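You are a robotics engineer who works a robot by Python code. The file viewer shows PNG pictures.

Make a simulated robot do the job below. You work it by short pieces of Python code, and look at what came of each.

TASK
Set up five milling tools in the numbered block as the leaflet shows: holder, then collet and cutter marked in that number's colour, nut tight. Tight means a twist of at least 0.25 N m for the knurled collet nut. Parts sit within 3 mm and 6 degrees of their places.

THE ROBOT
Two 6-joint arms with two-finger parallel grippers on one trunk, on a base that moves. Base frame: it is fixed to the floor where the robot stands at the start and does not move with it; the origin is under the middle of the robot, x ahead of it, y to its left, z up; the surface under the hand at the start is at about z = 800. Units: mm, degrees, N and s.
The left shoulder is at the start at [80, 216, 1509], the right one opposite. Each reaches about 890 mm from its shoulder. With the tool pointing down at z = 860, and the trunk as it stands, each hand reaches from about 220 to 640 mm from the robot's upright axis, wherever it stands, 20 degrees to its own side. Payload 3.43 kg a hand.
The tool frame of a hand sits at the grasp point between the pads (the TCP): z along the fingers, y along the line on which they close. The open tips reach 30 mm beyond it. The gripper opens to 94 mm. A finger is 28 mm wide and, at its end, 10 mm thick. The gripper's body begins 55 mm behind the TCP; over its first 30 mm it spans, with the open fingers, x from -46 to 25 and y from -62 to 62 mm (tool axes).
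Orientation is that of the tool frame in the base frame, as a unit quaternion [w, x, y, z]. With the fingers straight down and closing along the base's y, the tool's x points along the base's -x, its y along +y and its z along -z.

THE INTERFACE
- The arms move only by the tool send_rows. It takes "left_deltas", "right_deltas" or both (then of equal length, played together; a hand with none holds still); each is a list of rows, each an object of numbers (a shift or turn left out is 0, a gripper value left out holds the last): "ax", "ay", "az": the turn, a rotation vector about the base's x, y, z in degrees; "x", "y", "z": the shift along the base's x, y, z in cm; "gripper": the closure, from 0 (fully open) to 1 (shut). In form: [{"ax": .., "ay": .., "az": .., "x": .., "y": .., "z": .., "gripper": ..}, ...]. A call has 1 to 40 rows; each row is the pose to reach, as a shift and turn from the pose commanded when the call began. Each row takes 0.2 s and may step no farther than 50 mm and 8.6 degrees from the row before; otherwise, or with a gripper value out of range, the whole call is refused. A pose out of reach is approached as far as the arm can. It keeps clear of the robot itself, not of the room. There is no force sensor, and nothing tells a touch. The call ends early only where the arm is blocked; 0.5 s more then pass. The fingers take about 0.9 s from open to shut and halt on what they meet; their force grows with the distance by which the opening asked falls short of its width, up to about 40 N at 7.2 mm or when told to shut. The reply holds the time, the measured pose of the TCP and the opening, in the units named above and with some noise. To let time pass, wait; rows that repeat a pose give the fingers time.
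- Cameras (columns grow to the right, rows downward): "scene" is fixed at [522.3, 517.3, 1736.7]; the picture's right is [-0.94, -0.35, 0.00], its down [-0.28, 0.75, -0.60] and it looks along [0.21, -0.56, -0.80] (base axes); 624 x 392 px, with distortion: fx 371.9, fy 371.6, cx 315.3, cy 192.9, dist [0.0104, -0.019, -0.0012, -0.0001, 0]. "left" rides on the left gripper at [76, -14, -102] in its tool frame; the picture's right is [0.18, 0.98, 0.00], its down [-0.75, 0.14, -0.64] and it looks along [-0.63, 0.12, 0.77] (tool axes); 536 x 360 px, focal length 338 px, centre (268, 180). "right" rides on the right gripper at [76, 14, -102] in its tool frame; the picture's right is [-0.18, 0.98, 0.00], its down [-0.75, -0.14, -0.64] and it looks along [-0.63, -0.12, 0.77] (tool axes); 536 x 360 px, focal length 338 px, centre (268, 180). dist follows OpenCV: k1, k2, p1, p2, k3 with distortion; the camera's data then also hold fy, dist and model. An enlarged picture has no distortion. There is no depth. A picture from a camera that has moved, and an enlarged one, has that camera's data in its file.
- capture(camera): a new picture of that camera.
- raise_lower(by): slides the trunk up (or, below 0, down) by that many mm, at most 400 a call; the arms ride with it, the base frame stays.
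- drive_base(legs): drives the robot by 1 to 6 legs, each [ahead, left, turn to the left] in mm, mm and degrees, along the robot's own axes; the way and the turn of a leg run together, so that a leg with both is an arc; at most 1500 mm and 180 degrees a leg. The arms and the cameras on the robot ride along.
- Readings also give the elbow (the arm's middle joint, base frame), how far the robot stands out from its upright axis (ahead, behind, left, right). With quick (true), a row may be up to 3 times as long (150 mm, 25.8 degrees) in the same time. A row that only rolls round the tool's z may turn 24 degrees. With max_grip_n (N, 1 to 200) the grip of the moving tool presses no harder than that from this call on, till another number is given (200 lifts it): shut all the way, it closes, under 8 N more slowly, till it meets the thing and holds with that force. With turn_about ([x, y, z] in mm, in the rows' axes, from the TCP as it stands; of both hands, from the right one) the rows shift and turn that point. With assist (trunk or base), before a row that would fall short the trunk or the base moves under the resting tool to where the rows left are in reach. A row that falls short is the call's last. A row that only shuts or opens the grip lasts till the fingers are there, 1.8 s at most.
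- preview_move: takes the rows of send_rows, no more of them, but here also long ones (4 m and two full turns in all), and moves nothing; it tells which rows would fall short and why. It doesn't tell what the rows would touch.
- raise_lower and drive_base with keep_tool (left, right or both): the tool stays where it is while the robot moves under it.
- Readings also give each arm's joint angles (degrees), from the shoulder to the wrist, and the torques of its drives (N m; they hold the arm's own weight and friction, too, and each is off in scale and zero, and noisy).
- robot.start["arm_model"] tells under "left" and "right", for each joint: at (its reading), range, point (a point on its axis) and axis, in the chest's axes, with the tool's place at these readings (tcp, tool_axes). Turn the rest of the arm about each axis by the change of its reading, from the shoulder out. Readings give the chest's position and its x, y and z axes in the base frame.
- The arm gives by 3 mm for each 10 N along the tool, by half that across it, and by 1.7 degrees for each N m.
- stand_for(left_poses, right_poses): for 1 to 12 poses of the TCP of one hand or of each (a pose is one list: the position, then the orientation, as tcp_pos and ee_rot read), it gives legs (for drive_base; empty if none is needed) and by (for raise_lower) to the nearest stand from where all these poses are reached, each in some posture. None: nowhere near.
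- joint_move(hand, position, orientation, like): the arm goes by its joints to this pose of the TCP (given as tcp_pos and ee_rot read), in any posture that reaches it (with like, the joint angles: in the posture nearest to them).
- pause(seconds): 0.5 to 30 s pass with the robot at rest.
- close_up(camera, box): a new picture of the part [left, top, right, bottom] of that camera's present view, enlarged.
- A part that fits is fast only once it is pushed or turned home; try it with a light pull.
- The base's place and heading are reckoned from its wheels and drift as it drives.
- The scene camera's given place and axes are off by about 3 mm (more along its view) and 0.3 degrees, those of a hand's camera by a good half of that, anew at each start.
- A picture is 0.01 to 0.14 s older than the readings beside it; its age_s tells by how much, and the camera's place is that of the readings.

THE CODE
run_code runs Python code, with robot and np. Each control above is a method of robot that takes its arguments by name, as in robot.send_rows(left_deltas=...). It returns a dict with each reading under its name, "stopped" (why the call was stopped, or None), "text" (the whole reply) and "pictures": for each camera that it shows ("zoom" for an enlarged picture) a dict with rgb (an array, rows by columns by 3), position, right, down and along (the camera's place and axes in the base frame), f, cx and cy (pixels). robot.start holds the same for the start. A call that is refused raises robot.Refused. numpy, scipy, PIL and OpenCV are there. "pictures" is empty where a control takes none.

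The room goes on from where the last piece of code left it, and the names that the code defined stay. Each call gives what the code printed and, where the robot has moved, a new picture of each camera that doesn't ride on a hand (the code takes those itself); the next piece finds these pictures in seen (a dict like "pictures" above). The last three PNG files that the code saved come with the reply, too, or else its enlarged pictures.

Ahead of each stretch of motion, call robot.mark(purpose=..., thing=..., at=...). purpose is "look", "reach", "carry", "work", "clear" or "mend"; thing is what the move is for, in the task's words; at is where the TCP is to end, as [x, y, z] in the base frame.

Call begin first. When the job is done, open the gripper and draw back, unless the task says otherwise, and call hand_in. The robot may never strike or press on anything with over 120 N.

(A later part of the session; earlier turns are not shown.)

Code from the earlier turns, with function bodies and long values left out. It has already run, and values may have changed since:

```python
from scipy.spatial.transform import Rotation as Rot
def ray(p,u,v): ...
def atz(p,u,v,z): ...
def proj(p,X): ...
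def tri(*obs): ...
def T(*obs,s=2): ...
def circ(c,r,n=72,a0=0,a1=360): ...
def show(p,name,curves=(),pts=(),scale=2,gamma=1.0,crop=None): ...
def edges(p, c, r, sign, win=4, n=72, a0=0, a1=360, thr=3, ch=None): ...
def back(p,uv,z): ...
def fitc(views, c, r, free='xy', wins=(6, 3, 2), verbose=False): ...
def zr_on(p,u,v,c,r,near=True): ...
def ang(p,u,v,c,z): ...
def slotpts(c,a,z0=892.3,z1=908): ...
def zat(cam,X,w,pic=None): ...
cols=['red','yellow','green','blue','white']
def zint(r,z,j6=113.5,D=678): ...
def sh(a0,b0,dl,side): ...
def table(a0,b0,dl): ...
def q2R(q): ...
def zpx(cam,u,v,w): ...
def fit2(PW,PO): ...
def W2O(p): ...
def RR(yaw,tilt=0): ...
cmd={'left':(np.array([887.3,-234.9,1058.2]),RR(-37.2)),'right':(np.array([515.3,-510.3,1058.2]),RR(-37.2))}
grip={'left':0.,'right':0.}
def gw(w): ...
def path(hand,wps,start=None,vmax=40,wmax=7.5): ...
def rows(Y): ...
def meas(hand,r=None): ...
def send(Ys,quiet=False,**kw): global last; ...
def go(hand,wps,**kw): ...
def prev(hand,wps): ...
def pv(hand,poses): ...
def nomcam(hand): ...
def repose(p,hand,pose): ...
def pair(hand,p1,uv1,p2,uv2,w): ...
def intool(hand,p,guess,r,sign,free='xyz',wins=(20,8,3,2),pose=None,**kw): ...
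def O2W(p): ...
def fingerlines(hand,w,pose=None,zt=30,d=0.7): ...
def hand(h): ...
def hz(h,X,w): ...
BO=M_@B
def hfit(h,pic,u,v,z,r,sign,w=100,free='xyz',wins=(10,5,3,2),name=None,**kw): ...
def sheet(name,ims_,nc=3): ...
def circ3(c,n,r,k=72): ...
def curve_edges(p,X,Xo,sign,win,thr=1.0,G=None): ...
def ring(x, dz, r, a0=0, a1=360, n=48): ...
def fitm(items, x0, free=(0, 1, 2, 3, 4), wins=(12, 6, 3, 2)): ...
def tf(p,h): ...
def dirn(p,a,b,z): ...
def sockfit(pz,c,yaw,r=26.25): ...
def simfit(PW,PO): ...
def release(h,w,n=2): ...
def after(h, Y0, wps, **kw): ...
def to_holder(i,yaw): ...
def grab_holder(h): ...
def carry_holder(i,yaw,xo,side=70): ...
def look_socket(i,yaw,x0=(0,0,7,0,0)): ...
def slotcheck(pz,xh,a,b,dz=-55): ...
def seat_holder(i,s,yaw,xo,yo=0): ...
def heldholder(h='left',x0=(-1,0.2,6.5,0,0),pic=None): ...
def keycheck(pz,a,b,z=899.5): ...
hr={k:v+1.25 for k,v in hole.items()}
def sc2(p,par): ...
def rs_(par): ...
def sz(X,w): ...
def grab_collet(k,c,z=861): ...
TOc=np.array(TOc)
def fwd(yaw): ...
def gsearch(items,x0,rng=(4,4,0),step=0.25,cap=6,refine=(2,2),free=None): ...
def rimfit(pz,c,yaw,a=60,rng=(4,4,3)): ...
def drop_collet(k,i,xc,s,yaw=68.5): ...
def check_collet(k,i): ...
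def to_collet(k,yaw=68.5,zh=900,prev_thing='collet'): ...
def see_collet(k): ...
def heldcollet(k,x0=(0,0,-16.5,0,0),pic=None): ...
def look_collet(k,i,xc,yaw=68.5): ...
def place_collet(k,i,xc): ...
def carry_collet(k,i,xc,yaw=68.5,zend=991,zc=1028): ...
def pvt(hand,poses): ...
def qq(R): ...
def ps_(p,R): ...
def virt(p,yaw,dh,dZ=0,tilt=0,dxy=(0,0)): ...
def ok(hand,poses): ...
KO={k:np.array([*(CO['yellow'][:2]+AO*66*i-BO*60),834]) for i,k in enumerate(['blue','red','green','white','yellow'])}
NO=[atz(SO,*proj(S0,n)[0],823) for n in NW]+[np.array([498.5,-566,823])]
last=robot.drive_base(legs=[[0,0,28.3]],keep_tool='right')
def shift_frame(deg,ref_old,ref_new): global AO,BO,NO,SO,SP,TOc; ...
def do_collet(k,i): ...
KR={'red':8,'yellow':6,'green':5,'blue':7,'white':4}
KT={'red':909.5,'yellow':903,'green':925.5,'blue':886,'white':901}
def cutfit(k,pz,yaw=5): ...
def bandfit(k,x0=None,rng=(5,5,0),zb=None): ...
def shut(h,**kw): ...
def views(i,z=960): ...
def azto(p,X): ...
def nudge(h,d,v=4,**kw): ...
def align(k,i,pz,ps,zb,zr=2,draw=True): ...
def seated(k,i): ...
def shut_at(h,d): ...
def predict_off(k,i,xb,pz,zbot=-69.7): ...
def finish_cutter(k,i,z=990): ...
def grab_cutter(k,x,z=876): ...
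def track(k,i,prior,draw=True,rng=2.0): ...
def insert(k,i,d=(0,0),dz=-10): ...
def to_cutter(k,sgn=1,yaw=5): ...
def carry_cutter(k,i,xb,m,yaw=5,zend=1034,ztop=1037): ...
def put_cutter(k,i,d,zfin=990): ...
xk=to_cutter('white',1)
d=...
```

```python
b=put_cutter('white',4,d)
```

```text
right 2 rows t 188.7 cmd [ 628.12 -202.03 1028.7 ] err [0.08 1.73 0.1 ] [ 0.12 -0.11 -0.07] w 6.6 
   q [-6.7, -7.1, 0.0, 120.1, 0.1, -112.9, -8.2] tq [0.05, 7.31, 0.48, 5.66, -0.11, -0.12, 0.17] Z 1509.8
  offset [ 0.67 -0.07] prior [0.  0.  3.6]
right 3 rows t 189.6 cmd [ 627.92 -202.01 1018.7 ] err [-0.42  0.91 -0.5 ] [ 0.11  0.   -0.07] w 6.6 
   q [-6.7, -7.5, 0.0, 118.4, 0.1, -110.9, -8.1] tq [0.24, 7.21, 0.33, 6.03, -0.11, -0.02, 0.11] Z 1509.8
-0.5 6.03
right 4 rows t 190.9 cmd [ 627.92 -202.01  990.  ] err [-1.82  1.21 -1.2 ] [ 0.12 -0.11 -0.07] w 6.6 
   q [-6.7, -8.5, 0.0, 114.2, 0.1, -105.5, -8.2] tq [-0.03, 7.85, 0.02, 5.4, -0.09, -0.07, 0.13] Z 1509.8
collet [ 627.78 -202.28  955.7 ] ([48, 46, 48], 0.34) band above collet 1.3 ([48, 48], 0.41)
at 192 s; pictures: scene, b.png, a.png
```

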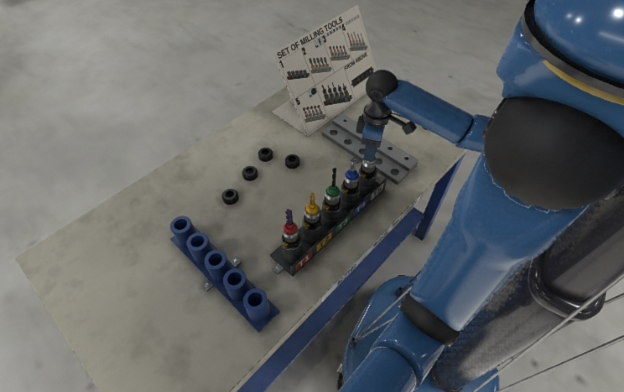

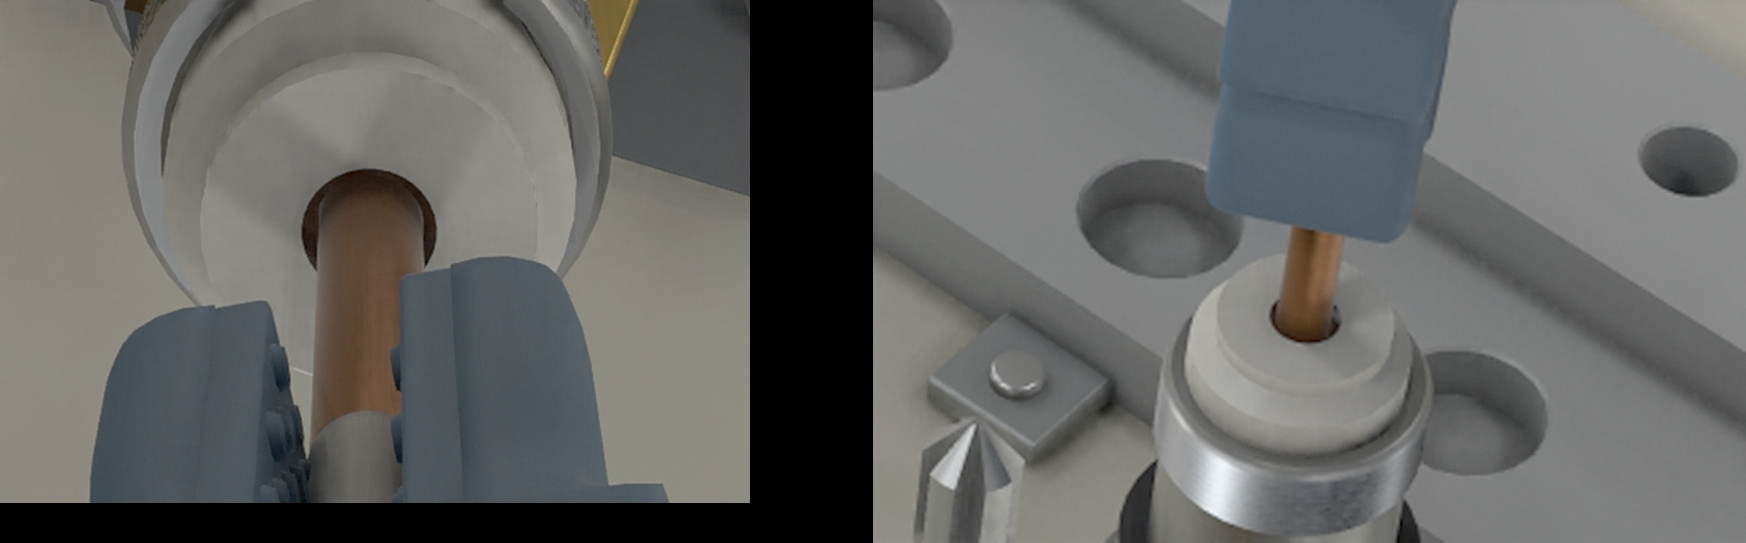

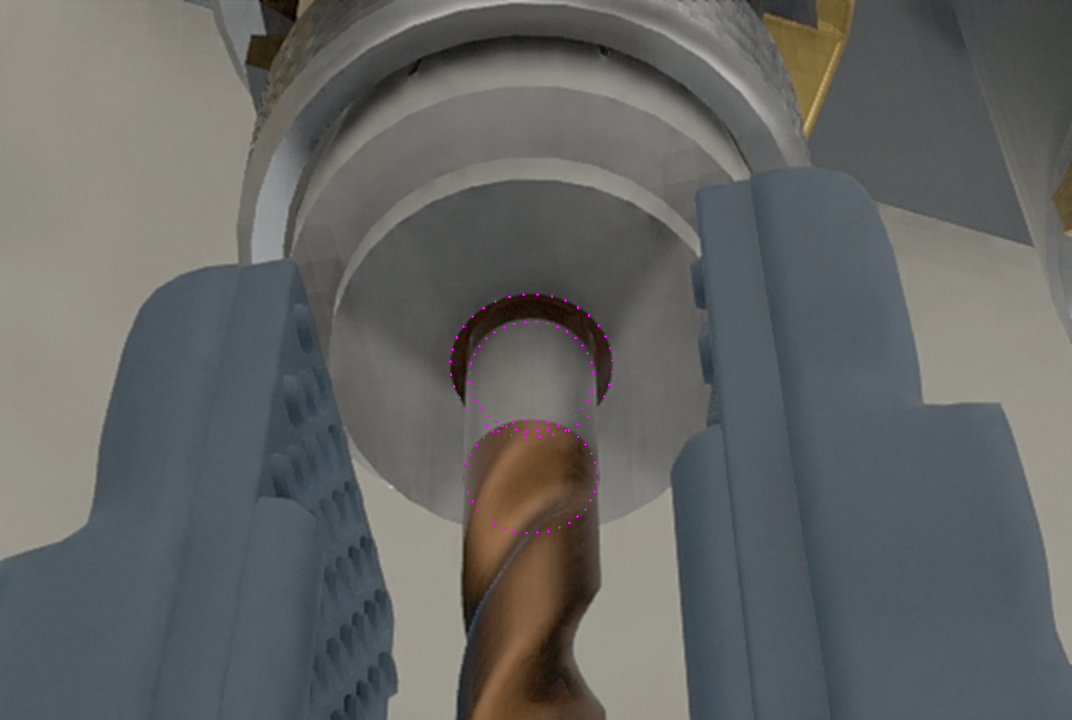

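```python
p5=sz(NO[4],50); x,ql=gsearch([(p5,0,13.4,0,360,0),(p5,0,21.05,0,360,0)],[*NO[4],0,0],rng=(8,8,0),step=.4); print(x,ql,NO[4]); NO[4]=x[:3]
P=cmd['right'][0]; c=NO[4]; ex=P[:2]-36*fwd(5); e=(c[:2]-ex)/np.linalg.norm(c[:2]-ex)
w=[dict(p=[*ex,1003],v=17),dict(p=[*(ex+e*90),995],R=RR(15),g=gw(40),v=36),dict(p=[*c[:2],905],R=RR(95),g=gw(66),v=36),dict(p=[*c[:2],870],v=14)]
t=pvt('right',[(x_['p'],x_.get('R',RR(5) if j==0 else RR(95))) for j,x_ in enumerate(w)]+[([*c[:2],833],RR(95))]); print(t)
def see_nut(h,c):
    pz=hz(h,c,170); x,ql=gsearch([(pz,0,13.4,0,360,0),(pz,0,21.05,0,360,0)],[*c,0,0],rng=(7,7,4),step=.35); print('nut pred',c,'seen',x[:3],ql)
    show(pz,'c.png',[ring(x,0,13.4),ring(x,0,21.05),ring(x,-23,25)],scale=1.4,gamma=.5); return x[:3]
if t.startswith('every'):
    robot.mark(purpose='reach',thing='collet nut',at=[float(c[0]),float(c[1]),834]); go('right',w); cn=see_nut('right',c)
ps=sz([690,-50,975],130); show(ps,'a.png',gamma=.7,pts=[[*TOc[i][:2],KT[k]+109.5] for i,k in enumerate(cols)])
```

```text
[ 502.77 -559.42  823.      0.      0.  ] ([9, 14], 0.48) [ 494.29 -567.09  823.  ]
every row is in reach
right 18 rows t 195.8 cmd [ 502.77 -559.42  870.  ] err [ 0.83  0.32 -2.6 ] [-0.08  0.08 -0.06] w 66.1 
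   q [55.1, 10.8, 0.0, 70.1, -0.2, -80.9, -159.8] tq [1.09, 12.91, 0.33, 5.63, -0.09, -0.18, 0.09] Z 1508.6
nut pred [ 502.77 -559.42  823.  ] seen [ 497.13 -554.98  819.04] ([18, 9], 0.49)
at 196 s; pictures: scene, c.png, a.png
```

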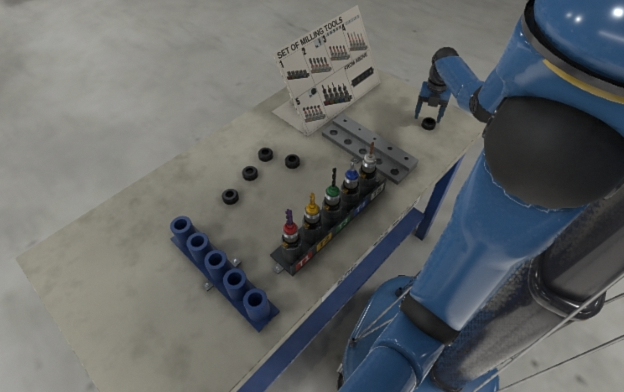

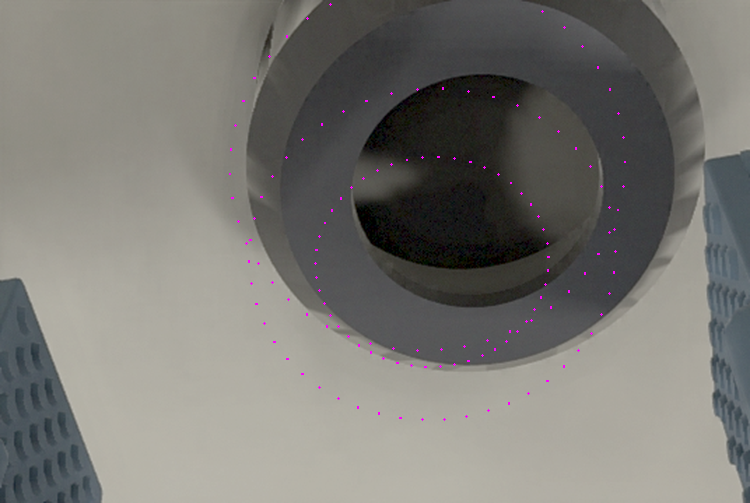

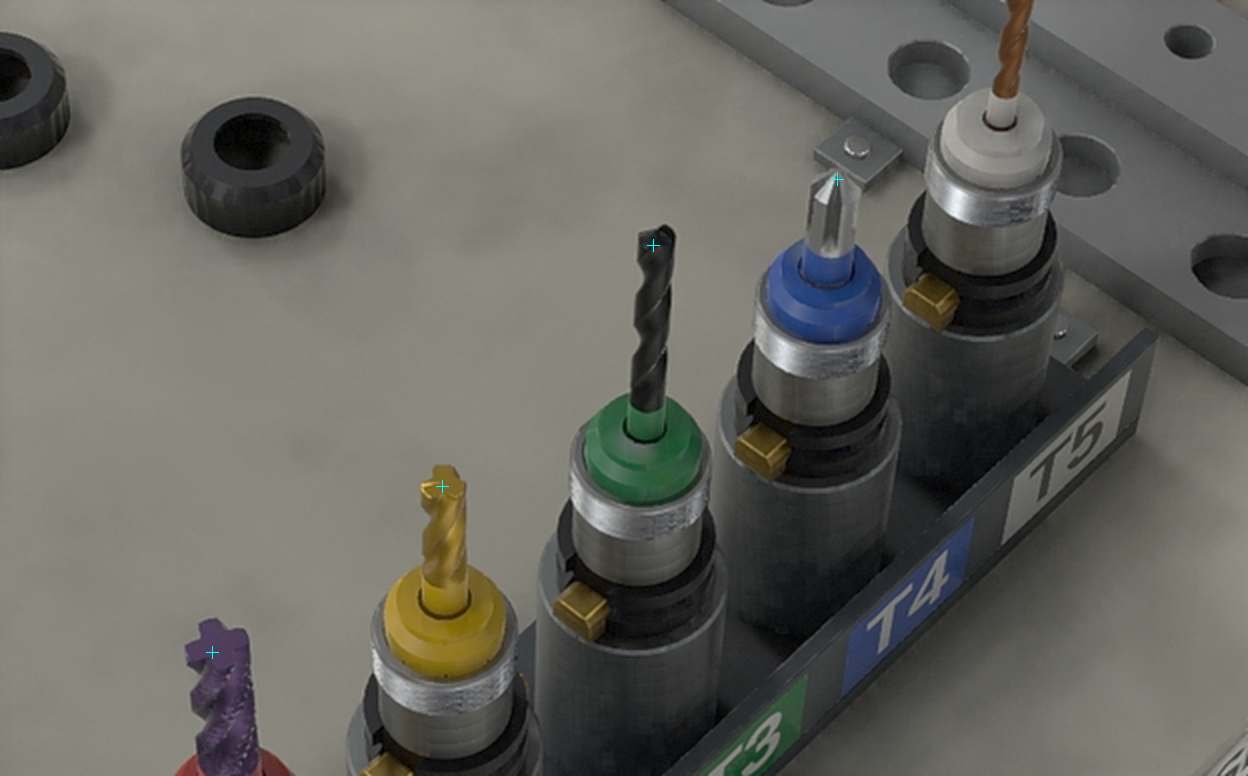

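```python
c=np.array([494.3,-567.1,823]); p5=sz(c,50); x,ql=gsearch([(p5,0,13.4,0,360,0),(p5,0,21.05,0,360,0)],[*c,0,0],rng=(6,6,0),step=.4); print(x,ql); NO[4]=x[:3]
cn=see_nut('right',c)
print(zr_on(ps,657/2,235/2,TOc[2],0),zr_on(ps,218/2,645/2,TOc[0],0),zr_on(ps,443/2,481/2,TOc[1],0),zr_on(ps,836/2,174/2,TOc[3],0))
```

```text
[ 492.28 -565.09  823.      0.      0.  ] ([43, 48], 0.53)
nut pred [ 494.3 -567.1  823. ] seen [ 491.6  -566.08  825.18] ([46, 47], 0.17)
(np.float64(1039.4), -163.4) (np.float64(1022.0), -151.5) (np.float64(1010.9), -158.0) (np.float64(997.8), 12.4)
at 196 s; pictures: c.png
```

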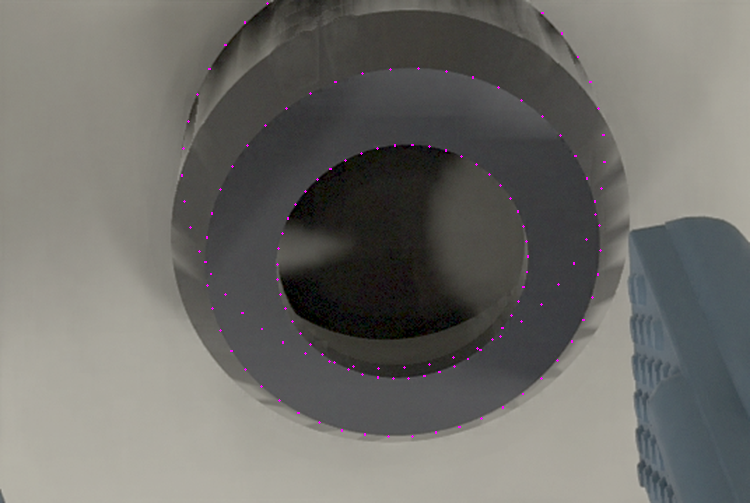

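```python
def heldnut(h,x0=(0,0,-11,0,0)):
    q=tf(zpx(h,268,130,260),h); it=[(q,0,13.4,0,360,0),(q,0,21.05,-60,60,0),(q,0,21.05,120,240,0)]
    x,ql=gsearch(it,[x0[0],0,x0[2],0,0],rng=(4,1,4)); x,ql=fitm(it,x,wins=(3,2)); return x,ql,q
def grab_nut(h,c,z=835):
    P=cmd[h][0]
    Y=path(h,[dict(p=[c[0],c[1],min(P[2]-5,860)],v=9),dict(p=[c[0],c[1],z],v=10,g=gw(62))]); Y=np.vstack([Y,Y[-1],Y[-1]]); Y[-1,6]=1
    send({h:Y}); x,ql,q=heldnut(h); print('in hand',x,ql); show(q,'b.png',[ring(x,0,13.4),ring(x,0,21.05),ring(x,-23,25)],gamma=.5); return x
xn=grab_nut('right',(cn[:2]*2+NO[4][:2])/3)
```

```text
right 6 rows t 197.9 cmd [ 491.83 -565.75  835.  ] err [ 0.37  1.45 -1.5 ] [-0.08  0.08 -0.06] w 49.5 
   q [56.8, 13.1, 0.0, 60.5, -0.1, -73.6, -161.6] tq [0.18, 13.35, 0.26, 4.58, -0.12, -0.09, 0.15] Z 1507.4
in hand [ -1.71  -0.22 -10.61  -0.1    0.42] ([45, 48, 44], 0.13)
at 198 s; pictures: scene, b.png
```

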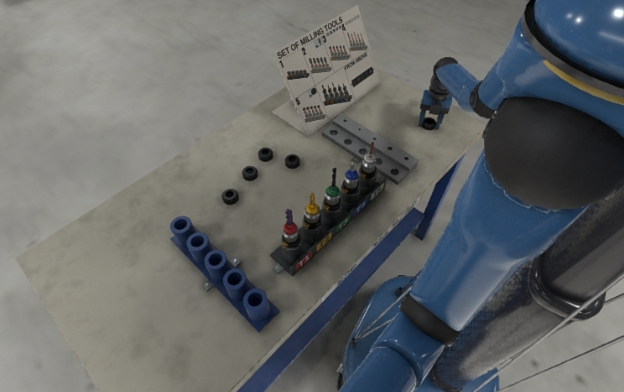

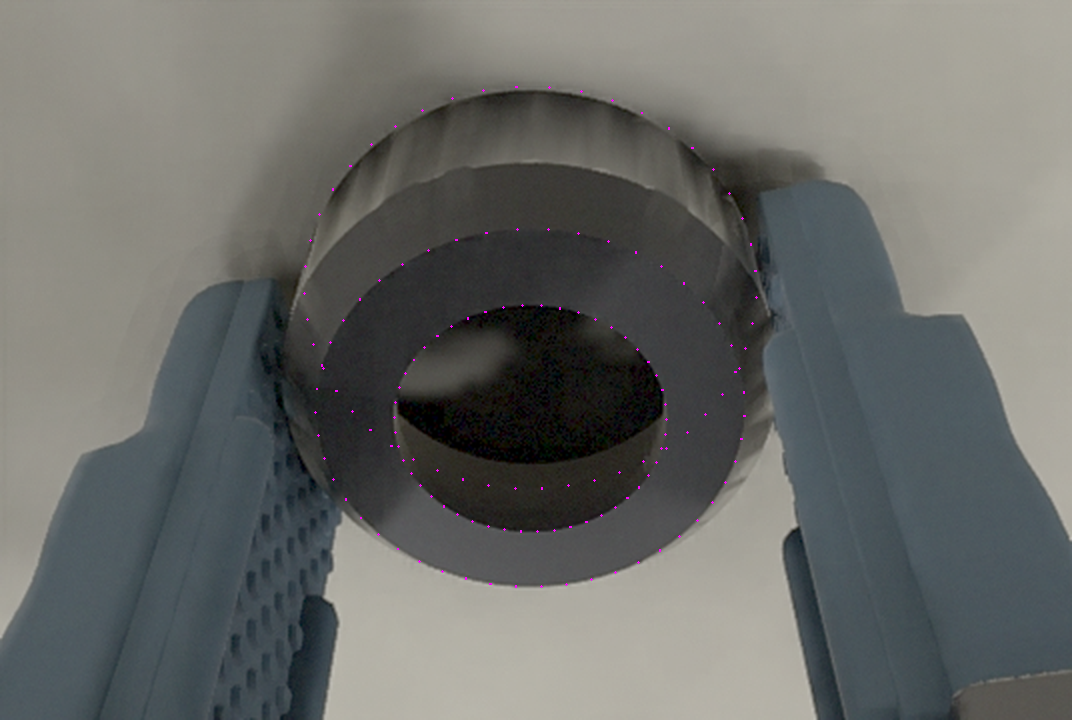

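```python
TIP={0:1022,1:1011,2:1039,3:998,4:1013}
def lean(az,t): return Rot.from_rotvec(np.radians(t)*np.array([np.sin(np.radians(az)),-np.cos(np.radians(az)),0])).as_matrix()
def tcp_for(c,R,xn,dz=-11.5):   # nut's middle at c
    return np.array(c,float)-R@np.array([-xn[0],xn[1],-(xn[2]+dz)])
def shoulder(h):
    C=np.array(last['chest position']); X=np.array(last['chest axes']); return C+X[0]*79.5+X[1]*215.7*(1 if h=='left' else -1)
def azim(h,p): d=np.array(p[:2])-shoulder(h)[:2]; return np.degrees(np.arctan2(d[1],d[0]))
i=4; az=azim('right',TOc[i]); yaw=az+160; print(az,lean(az,6)@[0,0,-1])
P=cmd['right'][0]; t=TOc[i][:2]; d=t-P[:2]; e=d/np.linalg.norm(d); Rt=lean(az,7)@RR(yaw); zt=TIP[i]+11.5+11
w=[dict(p=[P[0],P[1],880],R=cmd['right'][1],v=20),dict(p=[*(P[:2]+0.35*d),1005],R=RR(95+(yaw-95)*.45),v=38),dict(p=tcp_for([*(t-e*60),zt],Rt,xn),R=Rt,v=34),dict(p=tcp_for([*t,zt],Rt,xn),R=Rt,v=18),
   dict(p=tcp_for([*t,1000],RR(yaw),xn),R=RR(yaw),v=13),dict(p=tcp_for([*t,970],RR(yaw),xn),R=RR(yaw),v=11)]
Y=path('right',w); t_=robot.preview_move(right_deltas=rows(Y))['text']; print(len(Y),t_)
```

```text
-3.3497765538661737 [ 0.1  -0.01 -0.99]
20 right hand would fall short: row 7, 8, 9, 10, 11 (row 7: joint 6 at its end (1 is at the shoulder); short by 8.0 mm and 2.0 degrees; another posture of the arm reaches the last pose; with assist the robot looks for a place from which the rows are in reach)
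at 198 s; pictures: scene
```

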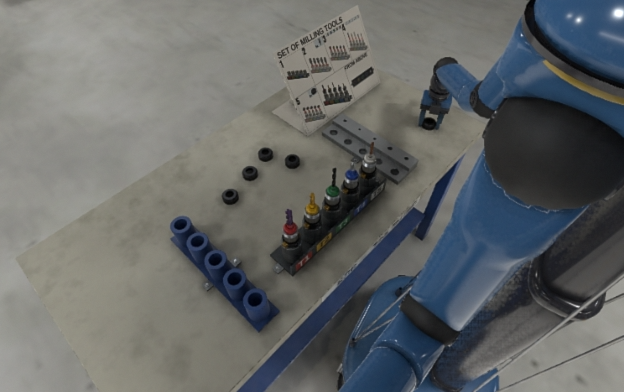

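```python
yaw=az+158; Rt=lean(az,7)@RR(yaw)
m1=P[:2]+0.35*d; m2=t-e*60; a1=azim('right',m1); a2=azim('right',m2)
R2=lean(a2,7)@RR(a2+158)
w=[dict(p=[P[0],P[1],880],R=cmd['right'][1],v=20),dict(p=[*m1,1005],R=lean(a1,2)@RR(a1+158),v=38),dict(p=tcp_for([*m2,zt],R2,xn),R=R2,v=34),dict(p=tcp_for([*t,zt],Rt,xn),R=Rt,v=18),
   dict(p=tcp_for([*t,1000],RR(yaw),xn),R=RR(yaw),v=13),dict(p=tcp_for([*t,970],RR(yaw),xn),R=RR(yaw),v=11)]
Y=path('right',w); t_=robot.preview_move(right_deltas=rows(Y))['text']; print(len(Y),t_)
if t_.startswith('every'):
    robot.mark(purpose='carry',thing='collet nut',at=[float(t[0]),float(t[1]),970]); send({'right':Y})
    xn2,ql,q=heldnut('right',xn); print(xn2,ql)
    pz=hz('right',[*t,945],220); ps=sz([*t,955],55)
    show(pz,'a.png',[circ([*t,888],26.7),circ([*t,905],23.2),circ([*t,932],20.1)],gamma=.5); show(ps,'b.png',gamma=.5)
```

```text
20 every row is in reach
right 20 rows t 202.4 cmd [ 623.51 -200.93  992.11] err [ 2.09  3.03 -1.71] [-0.2   0.16  0.06] w 49.5 
   q [-7.1, -8.7, 0.0, 114.8, 0.0, -106.1, -157.5] tq [0.02, 7.28, 0.15, 5.94, -0.16, 0.0, 0.16] Z 1507.4
[ -1.69  -0.23 -10.74  -0.14   0.47] ([45, 45, 48], 0.24)
at 202 s; pictures: scene, a.png, b.png
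```

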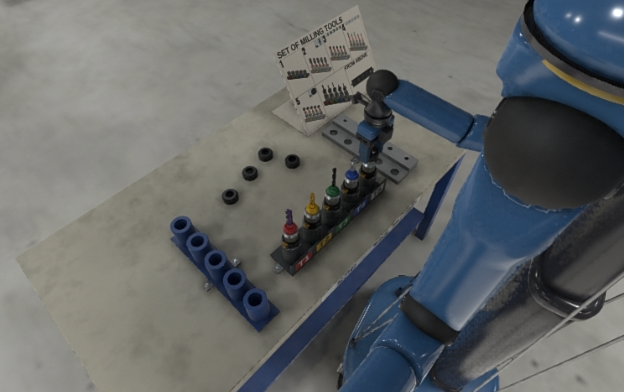

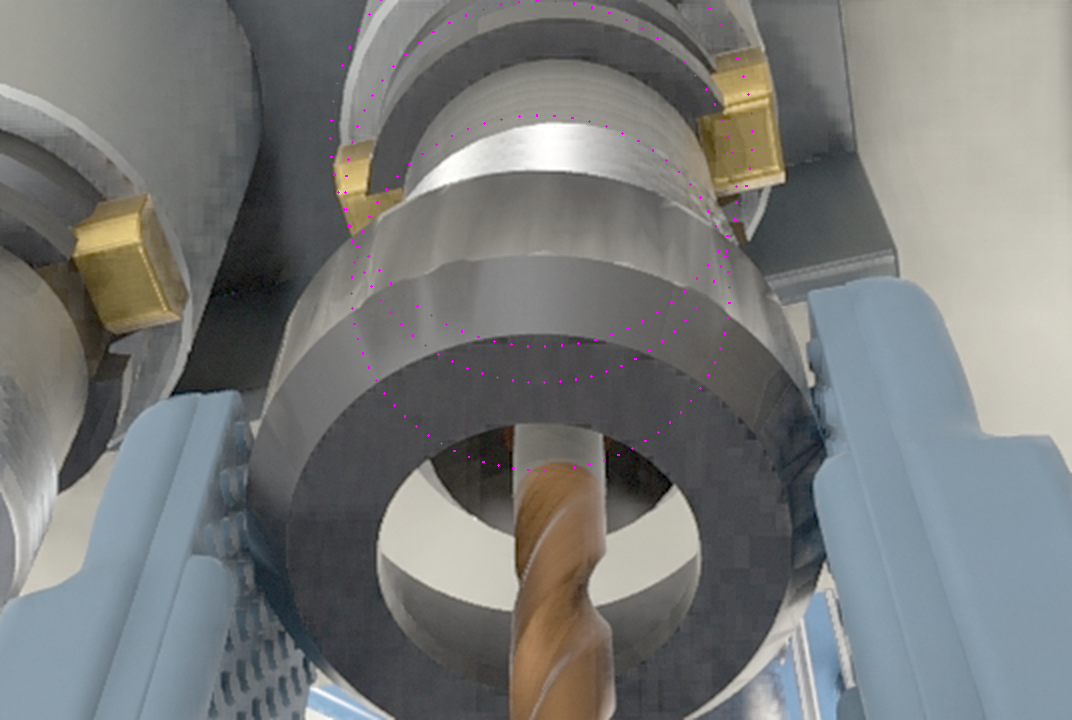

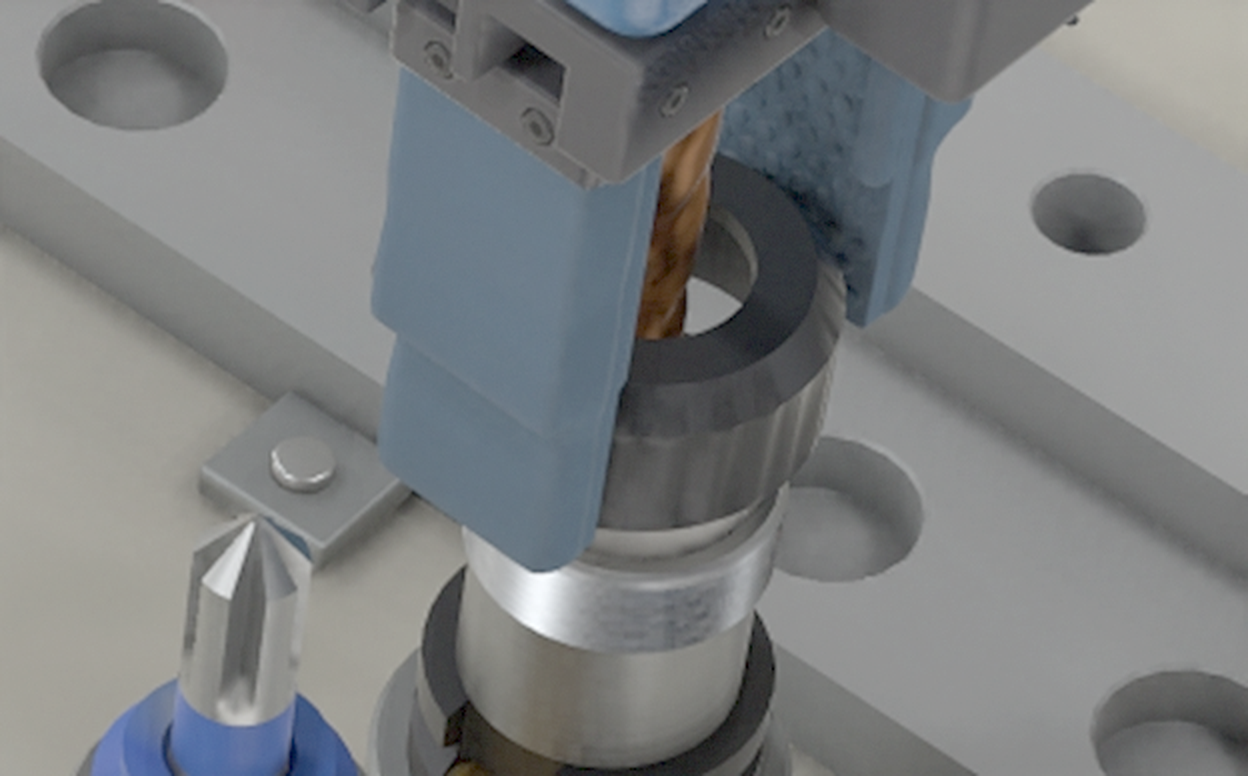

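```python
def holder_in(p,i,a=45,rng=(5,5,0)):
    az=azto(p,TOc[i]); return gsearch([(p,-13,20.1,az-a,az+a,0),(p,-39.3,18.1,az-a,az+a,0),(p,-39.3,23.2,az-a*.7,az+a*.7,0)],[*TOc[i],0,0],rng=rng,refine=(3,2))
def nut_offset(h,i,xn,scene=True,draw=True):
    t=TOc[i]; pz=hz(h,[*t[:2],940],230); P,R=cmd[h]
    x,ql=holder_in(pz,i); top=P+R@np.array([-xn[0],xn[1],-xn[2]]); off=top-x[:3]; print(' hand: holder',x[:3],ql,'nut top - holder top',off)
    qz=dict(pz); qz['position']=pz['position']-(x[:3]-t); X=t+off; ims=[]
    if scene:
        ps=sz([*t[:2],950],55); xs,ql=holder_in(ps,i,a=55); qs=dict(ps); qs['position']=ps['position']-(xs[:3]-t); a=azto(ps,t)
        its=[(qs,0,21.05,0,360,0),(qs,0,13.4,0,360,0),(qs,-23,25,a-70,a+70,0),(qs,-4,25,a-70,a+70,0)]
        # slide the nut along the hand camera's ray to the holder until the scene view agrees
        u=(t+[0,0,-25]-qz['position']); u/=-u[2]
        y,q2=gsearch(its,[*X,0,0],rng=(3,3,0)); r_=(X-qs['position']); r_/=-r_[2]
        sol=np.linalg.lstsq(np.c_[u,-r_],y[:3]-X,rcond=None)[0]; X2=X+u*sol[0]
        print(' scene: holder',xs[:2]-t[:2],ql,'nut',y[:3]-t,q2,'both',X2-t,'miss',np.linalg.norm(X2-y[:3]-r_*sol[1]).round(2))
        ims.append(show(qs,None,[circ(t-[0,0,13],20.1,36),circ(y[:3],21.05,36),circ(y[:3]-[0,0,23],25,36)],scale=1.3,gamma=.5)); X=X2
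    ims.insert(0,show(qz,None,[circ(t-[0,0,13],20.1,36),circ(t-[0,0,39.3],18.1,36),circ(t-[0,0,39.3],23.2,36),circ(t+off,21.05,36)],scale=1.4,gamma=.5))
    if draw: sheet('a.png',ims,2)
    return X-t
off=nut_offset('right',4,xn2)
```

```text
hand: holder [ 623.32 -202.6   945.  ] ([45, 48, 1], 0.28) nut top - holder top [ 1.82  1.16 36.37]
 scene: holder [ 1.22 -0.6 ] ([19, 29, 28], 0.73) nut [ 1.38  0.56 36.37] ([24, 28, 25, 9], 0.97) both [ 1.89  1.11 36.55] miss 0.62
at 202 s; pictures: a.png
```

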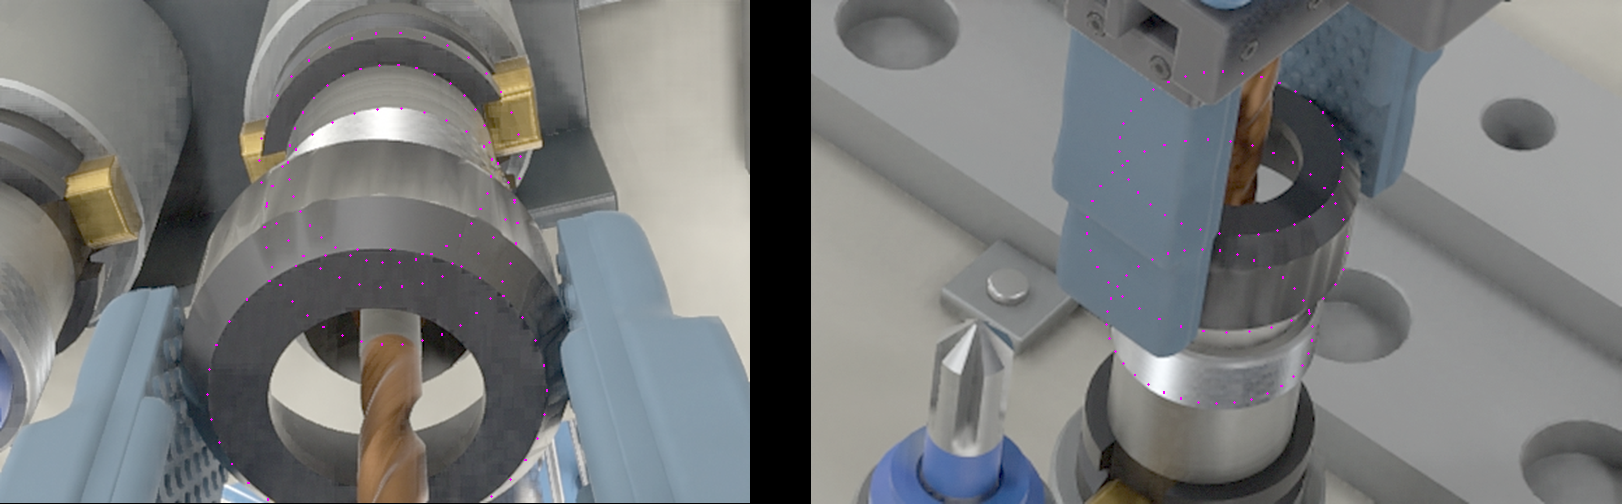

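```python
xi,qi=fitm([(q,-23,20.8,-35,35,0)],[*xn2[:3],0,0],free=(0,),wins=(12,6,3)); print('bore far edge',20.8+xi[0]-xn2[0],qi)
P=cmd['right'][0]; tt=P[:2]+[-1.7,-0.9]
go('right',[dict(p=[*tt,984],v=4),dict(p=[*tt,973],v=4)])
xn3,ql,q=heldnut('right',xn2); print(xn3,ql); off=nut_offset('right',4,xn3)
```

```text
bore far edge 21.146874640681588 ([44], 0.24)
right 5 rows t 203.6 cmd [ 621.81 -201.83  973.  ] err [0.09 2.53 0.  ] [-0.2   0.16  0.06] w 49.5 
   q [-7.0, -9.4, 0.0, 112.1, -0.1, -102.8, -157.6] tq [0.18, 5.86, 0.24, 5.67, 0.34, -0.21, 0.11] Z 1507.5
[ -1.61  -0.22 -10.84  -0.13   0.55] ([42, 41, 48], 0.21)
 hand: holder [ 623.57 -202.34  945.  ] ([20, 1, 48], 0.17) nut top - holder top [-0.2   0.02 17.16]
 scene: holder [ 0.24 -0.4 ] ([13, 48, 15], 0.26) nut [ 0.09 -1.2  17.16] ([27, 24, 22, 12], 0.76) both [ 0.15 -0.24 18.05] miss 0.23
at 204 s; pictures: scene, a.png
```

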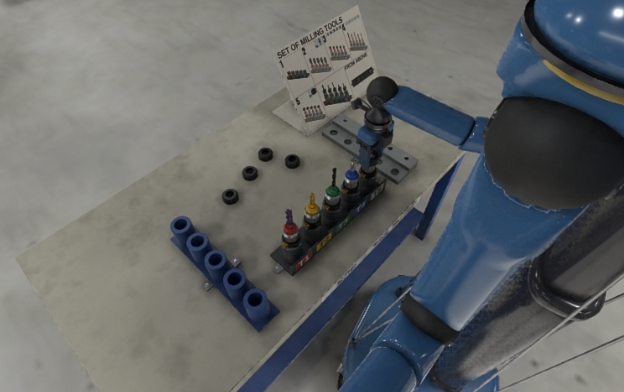

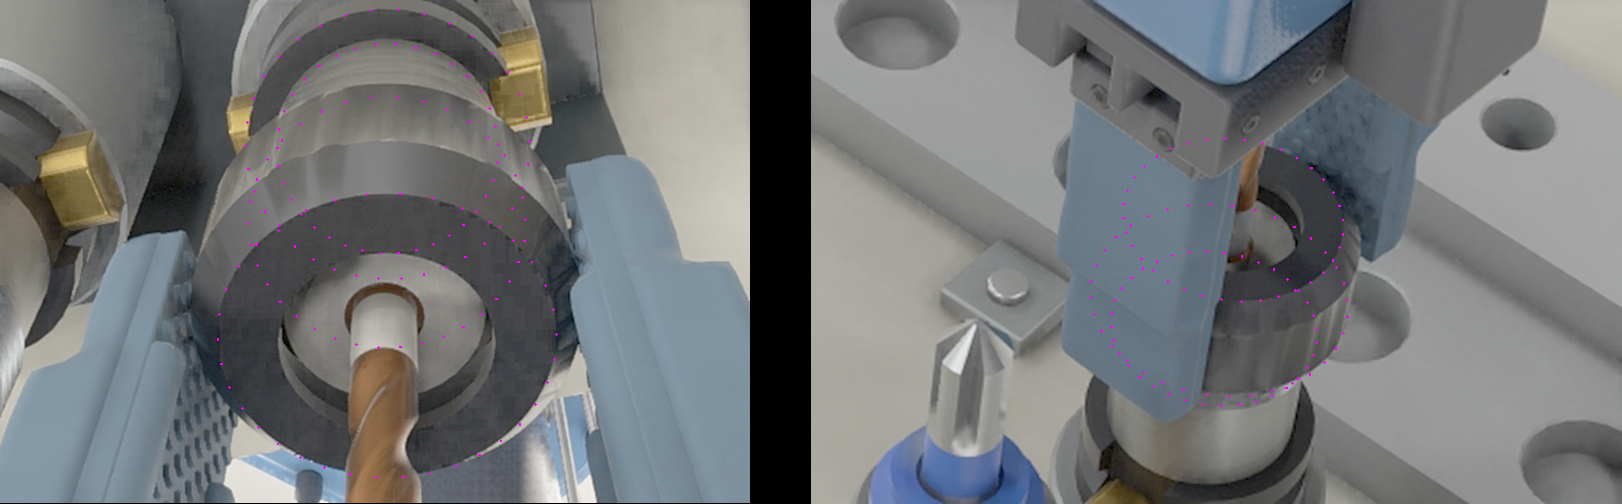

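```python
def nut_height(h,k,xn,name='b.png',g=5):
    x,ql,q=heldnut(h,xn); q2=tf(zpx(h,268,120,130),h)
    best=None
    b,q3=gsearch([(q2,0,KR[k]+.1,120,240,0),(q2,12,KR[k]+.1,120,240,0),(q2,-0.9,hr[k],110,250,0)],[x[0],x[1],x[2]-g+.9,0,0],rng=(0,1,9),free=[1,2])
    hgt=x[2]-(b[2]-.9); print(' nut',x[:3],x[3:],'nut top above collet',round(hgt,2),'side',round(b[1]-x[1],2),q3)
    if name: show(q2,name,[ring(x,0,13.4),ring(b,-.9,hr[k],n=24),ring(b,12,KR[k],n=24)],scale=1.4,gamma=.5)
    return hgt,x
nut_height('right','white',xn3,'a.png')
robot.mark(purpose='work',thing='collet nut',at=[float(tt[0]),float(tt[1]),967])
nudge('right',[0,0,-4],v=2)
nut_height('right','white',xn3)
```

```text
nut [ -1.56  -0.24 -10.92] [-0.09  0.43] nut top above collet 7.3 side -0.37 ([48, 48, 48], 0.6)
right 2 rows t 204.1 cmd [ 621.81 -201.83  969.  ] err [0.09 2.53 3.9 ] [-0.2   0.16  0.06] w 49.5 
   q [-6.8, -9.5, 0.0, 112.0, 0.0, -102.6, -157.8] tq [-0.21, 3.25, 0.33, 1.91, -0.13, -0.23, 0.13] Z 1509.3
 nut [ -1.62  -0.23 -10.86] [-0.16  0.43] nut top above collet 7.27 side -0.38 ([47, 47, 48], 0.31)
at 204 s; pictures: scene, a.png, b.png
```

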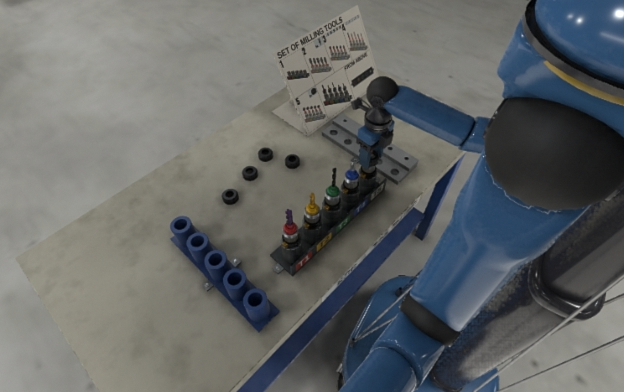

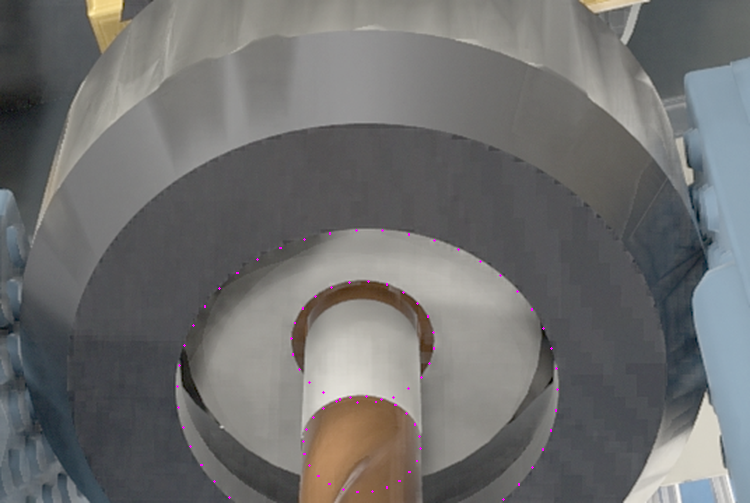

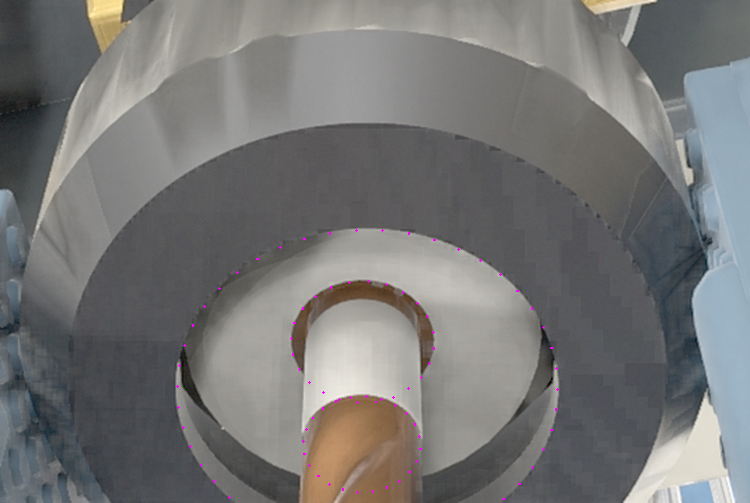

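```python
def twist(h,deg,xn,dz=0,step=18,g=None,**kw):
    P,R=cmd[h]; n=int(np.ceil(abs(deg)/step)); o=R@np.array([-xn[0],xn[1],0.]); Y=np.zeros((n,7))
    for j in range(n):
        a=deg*(j+1)/n; Y[j,:3]=o-Rot.from_euler('z',a,degrees=True).apply(o); Y[j,2]=dz*(j+1)/n; Y[j,5]=a; Y[j,6]=grip[h] if g is None else g
    return send({h:Y},**kw)
try:
    twist('right',-120,xn3,max_grip_n=25)
except robot.Refused as e: print('refused',e)
nut_height('right','white',xn3)
```

```text
right 7 rows t 206.1 cmd [ 624.56 -201.21  969.  ] err [2.84 1.01 3.7 ] [-0.04 -0.25  0.15] w 49.6 
   q [-6.9, -9.0, 0.0, 111.6, 0.0, -102.3, -37.6] tq [0.15, 3.63, 0.09, 2.77, 0.39, -0.95, 0.2] Z 1509.2
 nut [ -1.66  -0.28 -10.57] [0.22 0.38] nut top above collet 5.58 side -0.06 ([48, 47, 48], 0.36)
at 206 s; pictures: scene, b.png
```

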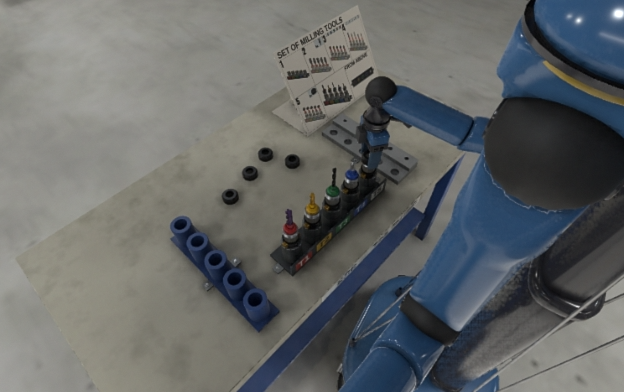

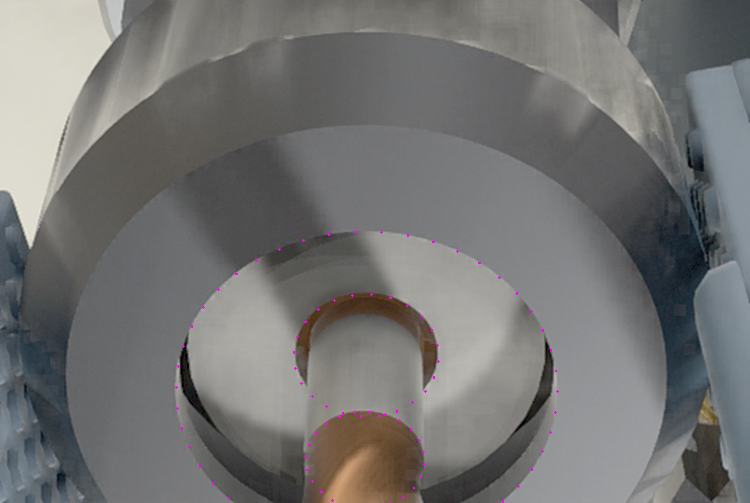

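```python
twist('right',-200,xn3,dz=-0.3,step=20)
nut_height('right','white',xn3)
ps=sz([*TOc[4][:2],945],45); show(ps,'a.png',[circ(TOc[4]-[0,0,13],20.1,36)],gamma=.5)
```

```text
right 10 rows t 208.4 cmd [ 621.86 -202.94  968.7 ] err [ 0.54 -0.56  3.1 ] [0.1  0.13 0.17] w 49.6 
   q [-6.4, -9.4, 0.0, 111.8, 0.0, -102.5, 161.6] tq [-0.76, 4.51, 0.48, 3.14, 0.68, -0.05, 0.12] Z 1508.4
 nut [ -1.74  -0.24 -10.34] [0.09 0.81] nut top above collet 6.1 side -0.09 ([48, 48, 48], 0.49)
at 208 s; pictures: scene, b.png, a.png
```

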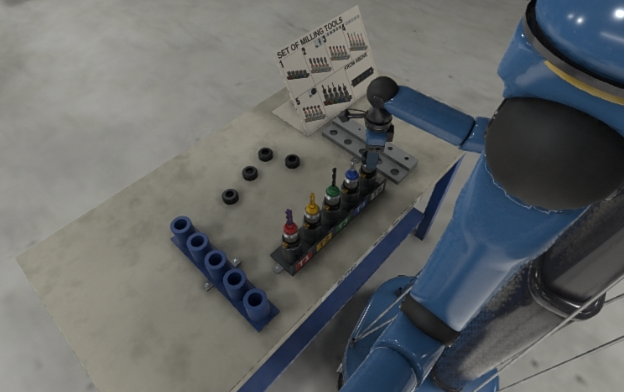

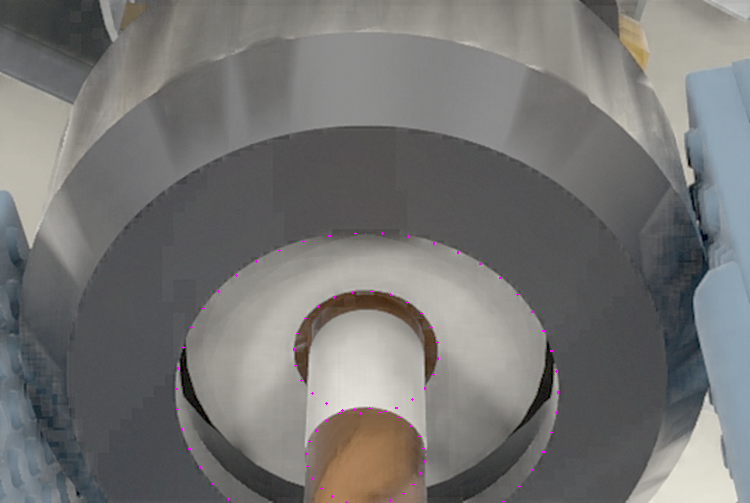

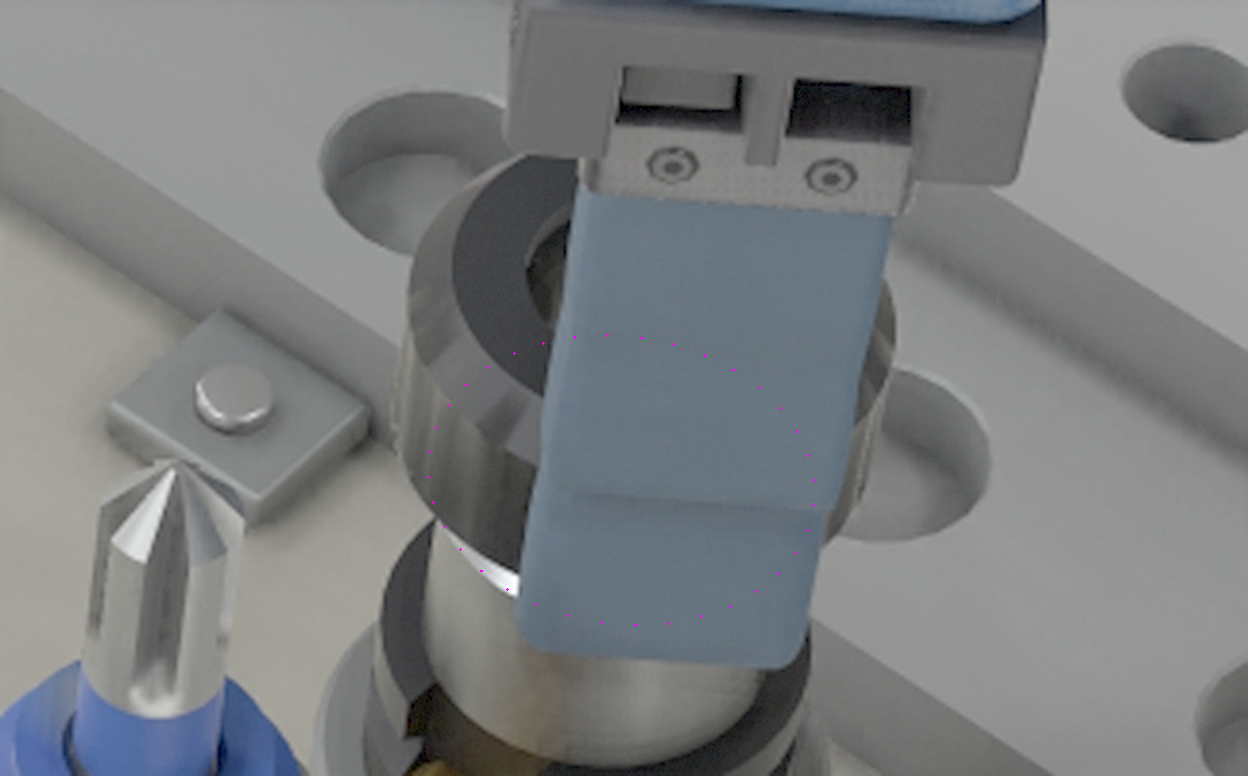

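```python
def j7(h): return last[h+'_joint angles'][6]
def regrip(h,xn,ztcp,margin=165,w=61,gn=25):
    P,R=cmd[h]; o=R@np.array([-xn[0],xn[1],0.]); deg=(j7(h)+margin) if h=='right' else (margin-j7(h)); n=int(np.ceil(abs(deg)/23.5))
    Y=np.zeros((n+3,7)); Y[:,6]=gw(w)
    for j in range(n):
        f=min(1,(j+1)/4); Y[1+j,:3]=np.r_[o[:2],ztcp-P[2]]*f; Y[1+j,5]=deg*(j+1)/n
    Y[n+1]=Y[n]; Y[n+2]=Y[n]; Y[n+2,6]=1
    return send({h:Y},max_grip_n=gn)
regrip('right',(-1.6,-0.25),971.5)
hg,xn4=nut_height('right','white',(0,0,-10.5),'a.png',g=6)
```

```text
right 17 rows t 213.2 cmd [ 623.35 -202.29  971.5 ] err [ 0.35  0.79 -0.6 ] [ 0.06  0.34 -0.01] w 49.7 
   q [-6.7, -9.2, 0.0, 111.4, 0.1, -102.4, -164.4] tq [0.63, 7.32, 0.14, 5.75, 0.01, -0.06, 0.07] Z 1508.5
 nut [-0.04 -0.27 -9.32] [-0.01  0.6 ] nut top above collet 5.99 side -0.38 ([46, 47, 48], 0.57)
at 213 s; pictures: scene, a.png
```

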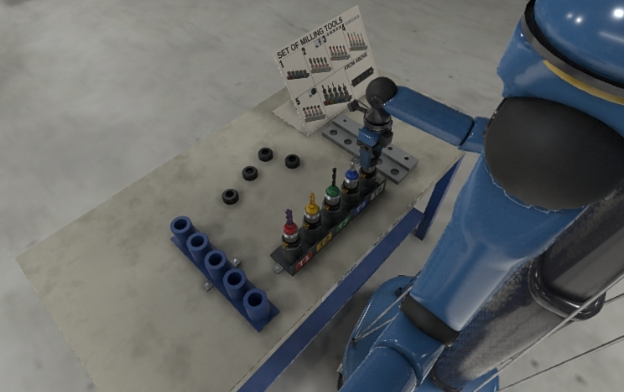

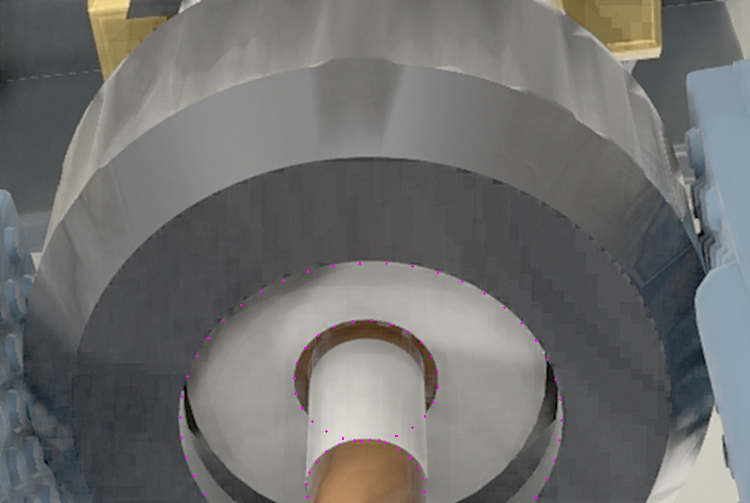

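```python
for s_ in range(3):
    twist('right',-110,(0,0),dz=-0.5,step=22)
    if abs(last['right_joint torques'][6]-0.11)>0.3 or last['stopped']: break
hg,xn4=nut_height('right','white',xn4,'a.png',g=5)
```

```text
right 5 rows t 214.6 cmd [ 623.35 -202.29  971.  ] err [ 3.45 -0.31 -1.4 ] [ 0.2  -0.41  0.19] w 49.7 
   q [-6.4, -9.4, 0.0, 111.6, 0.3, -101.7, -54.7] tq [1.63, 4.51, 0.41, 5.11, -0.52, -0.86, 0.14] Z 1509.1
right 5 rows t 216.2 cmd [ 623.35 -202.29  970.5 ] err [ 0.85 -1.01 -1.2 ] [-0.03 -0.51 -0.33] w 49.7 
   q [-6.5, -9.6, 0.0, 111.7, -0.1, -101.6, 55.8] tq [-0.27, 4.58, 0.22, 5.23, 0.59, -1.26, 0.15] Z 1507.1
right 5 rows t 217.6 cmd [ 623.35 -202.29  970.  ] err [ 0.35 -0.41 -1.8 ] [-0.11 -0.01  0.11] w 49.7 
   q [-6.6, -9.5, 0.0, 111.4, -0.1, -101.9, 165.4] tq [0.14, 5.14, 0.35, 5.43, 0.45, -0.6, 0.22] Z 1507.1
 nut [-0.21 -0.24 -9.13] [0.01 0.54] nut top above collet 4.74 side -0.17 ([46, 48, 48], 0.39)
at 218 s; pictures: scene, a.png
```

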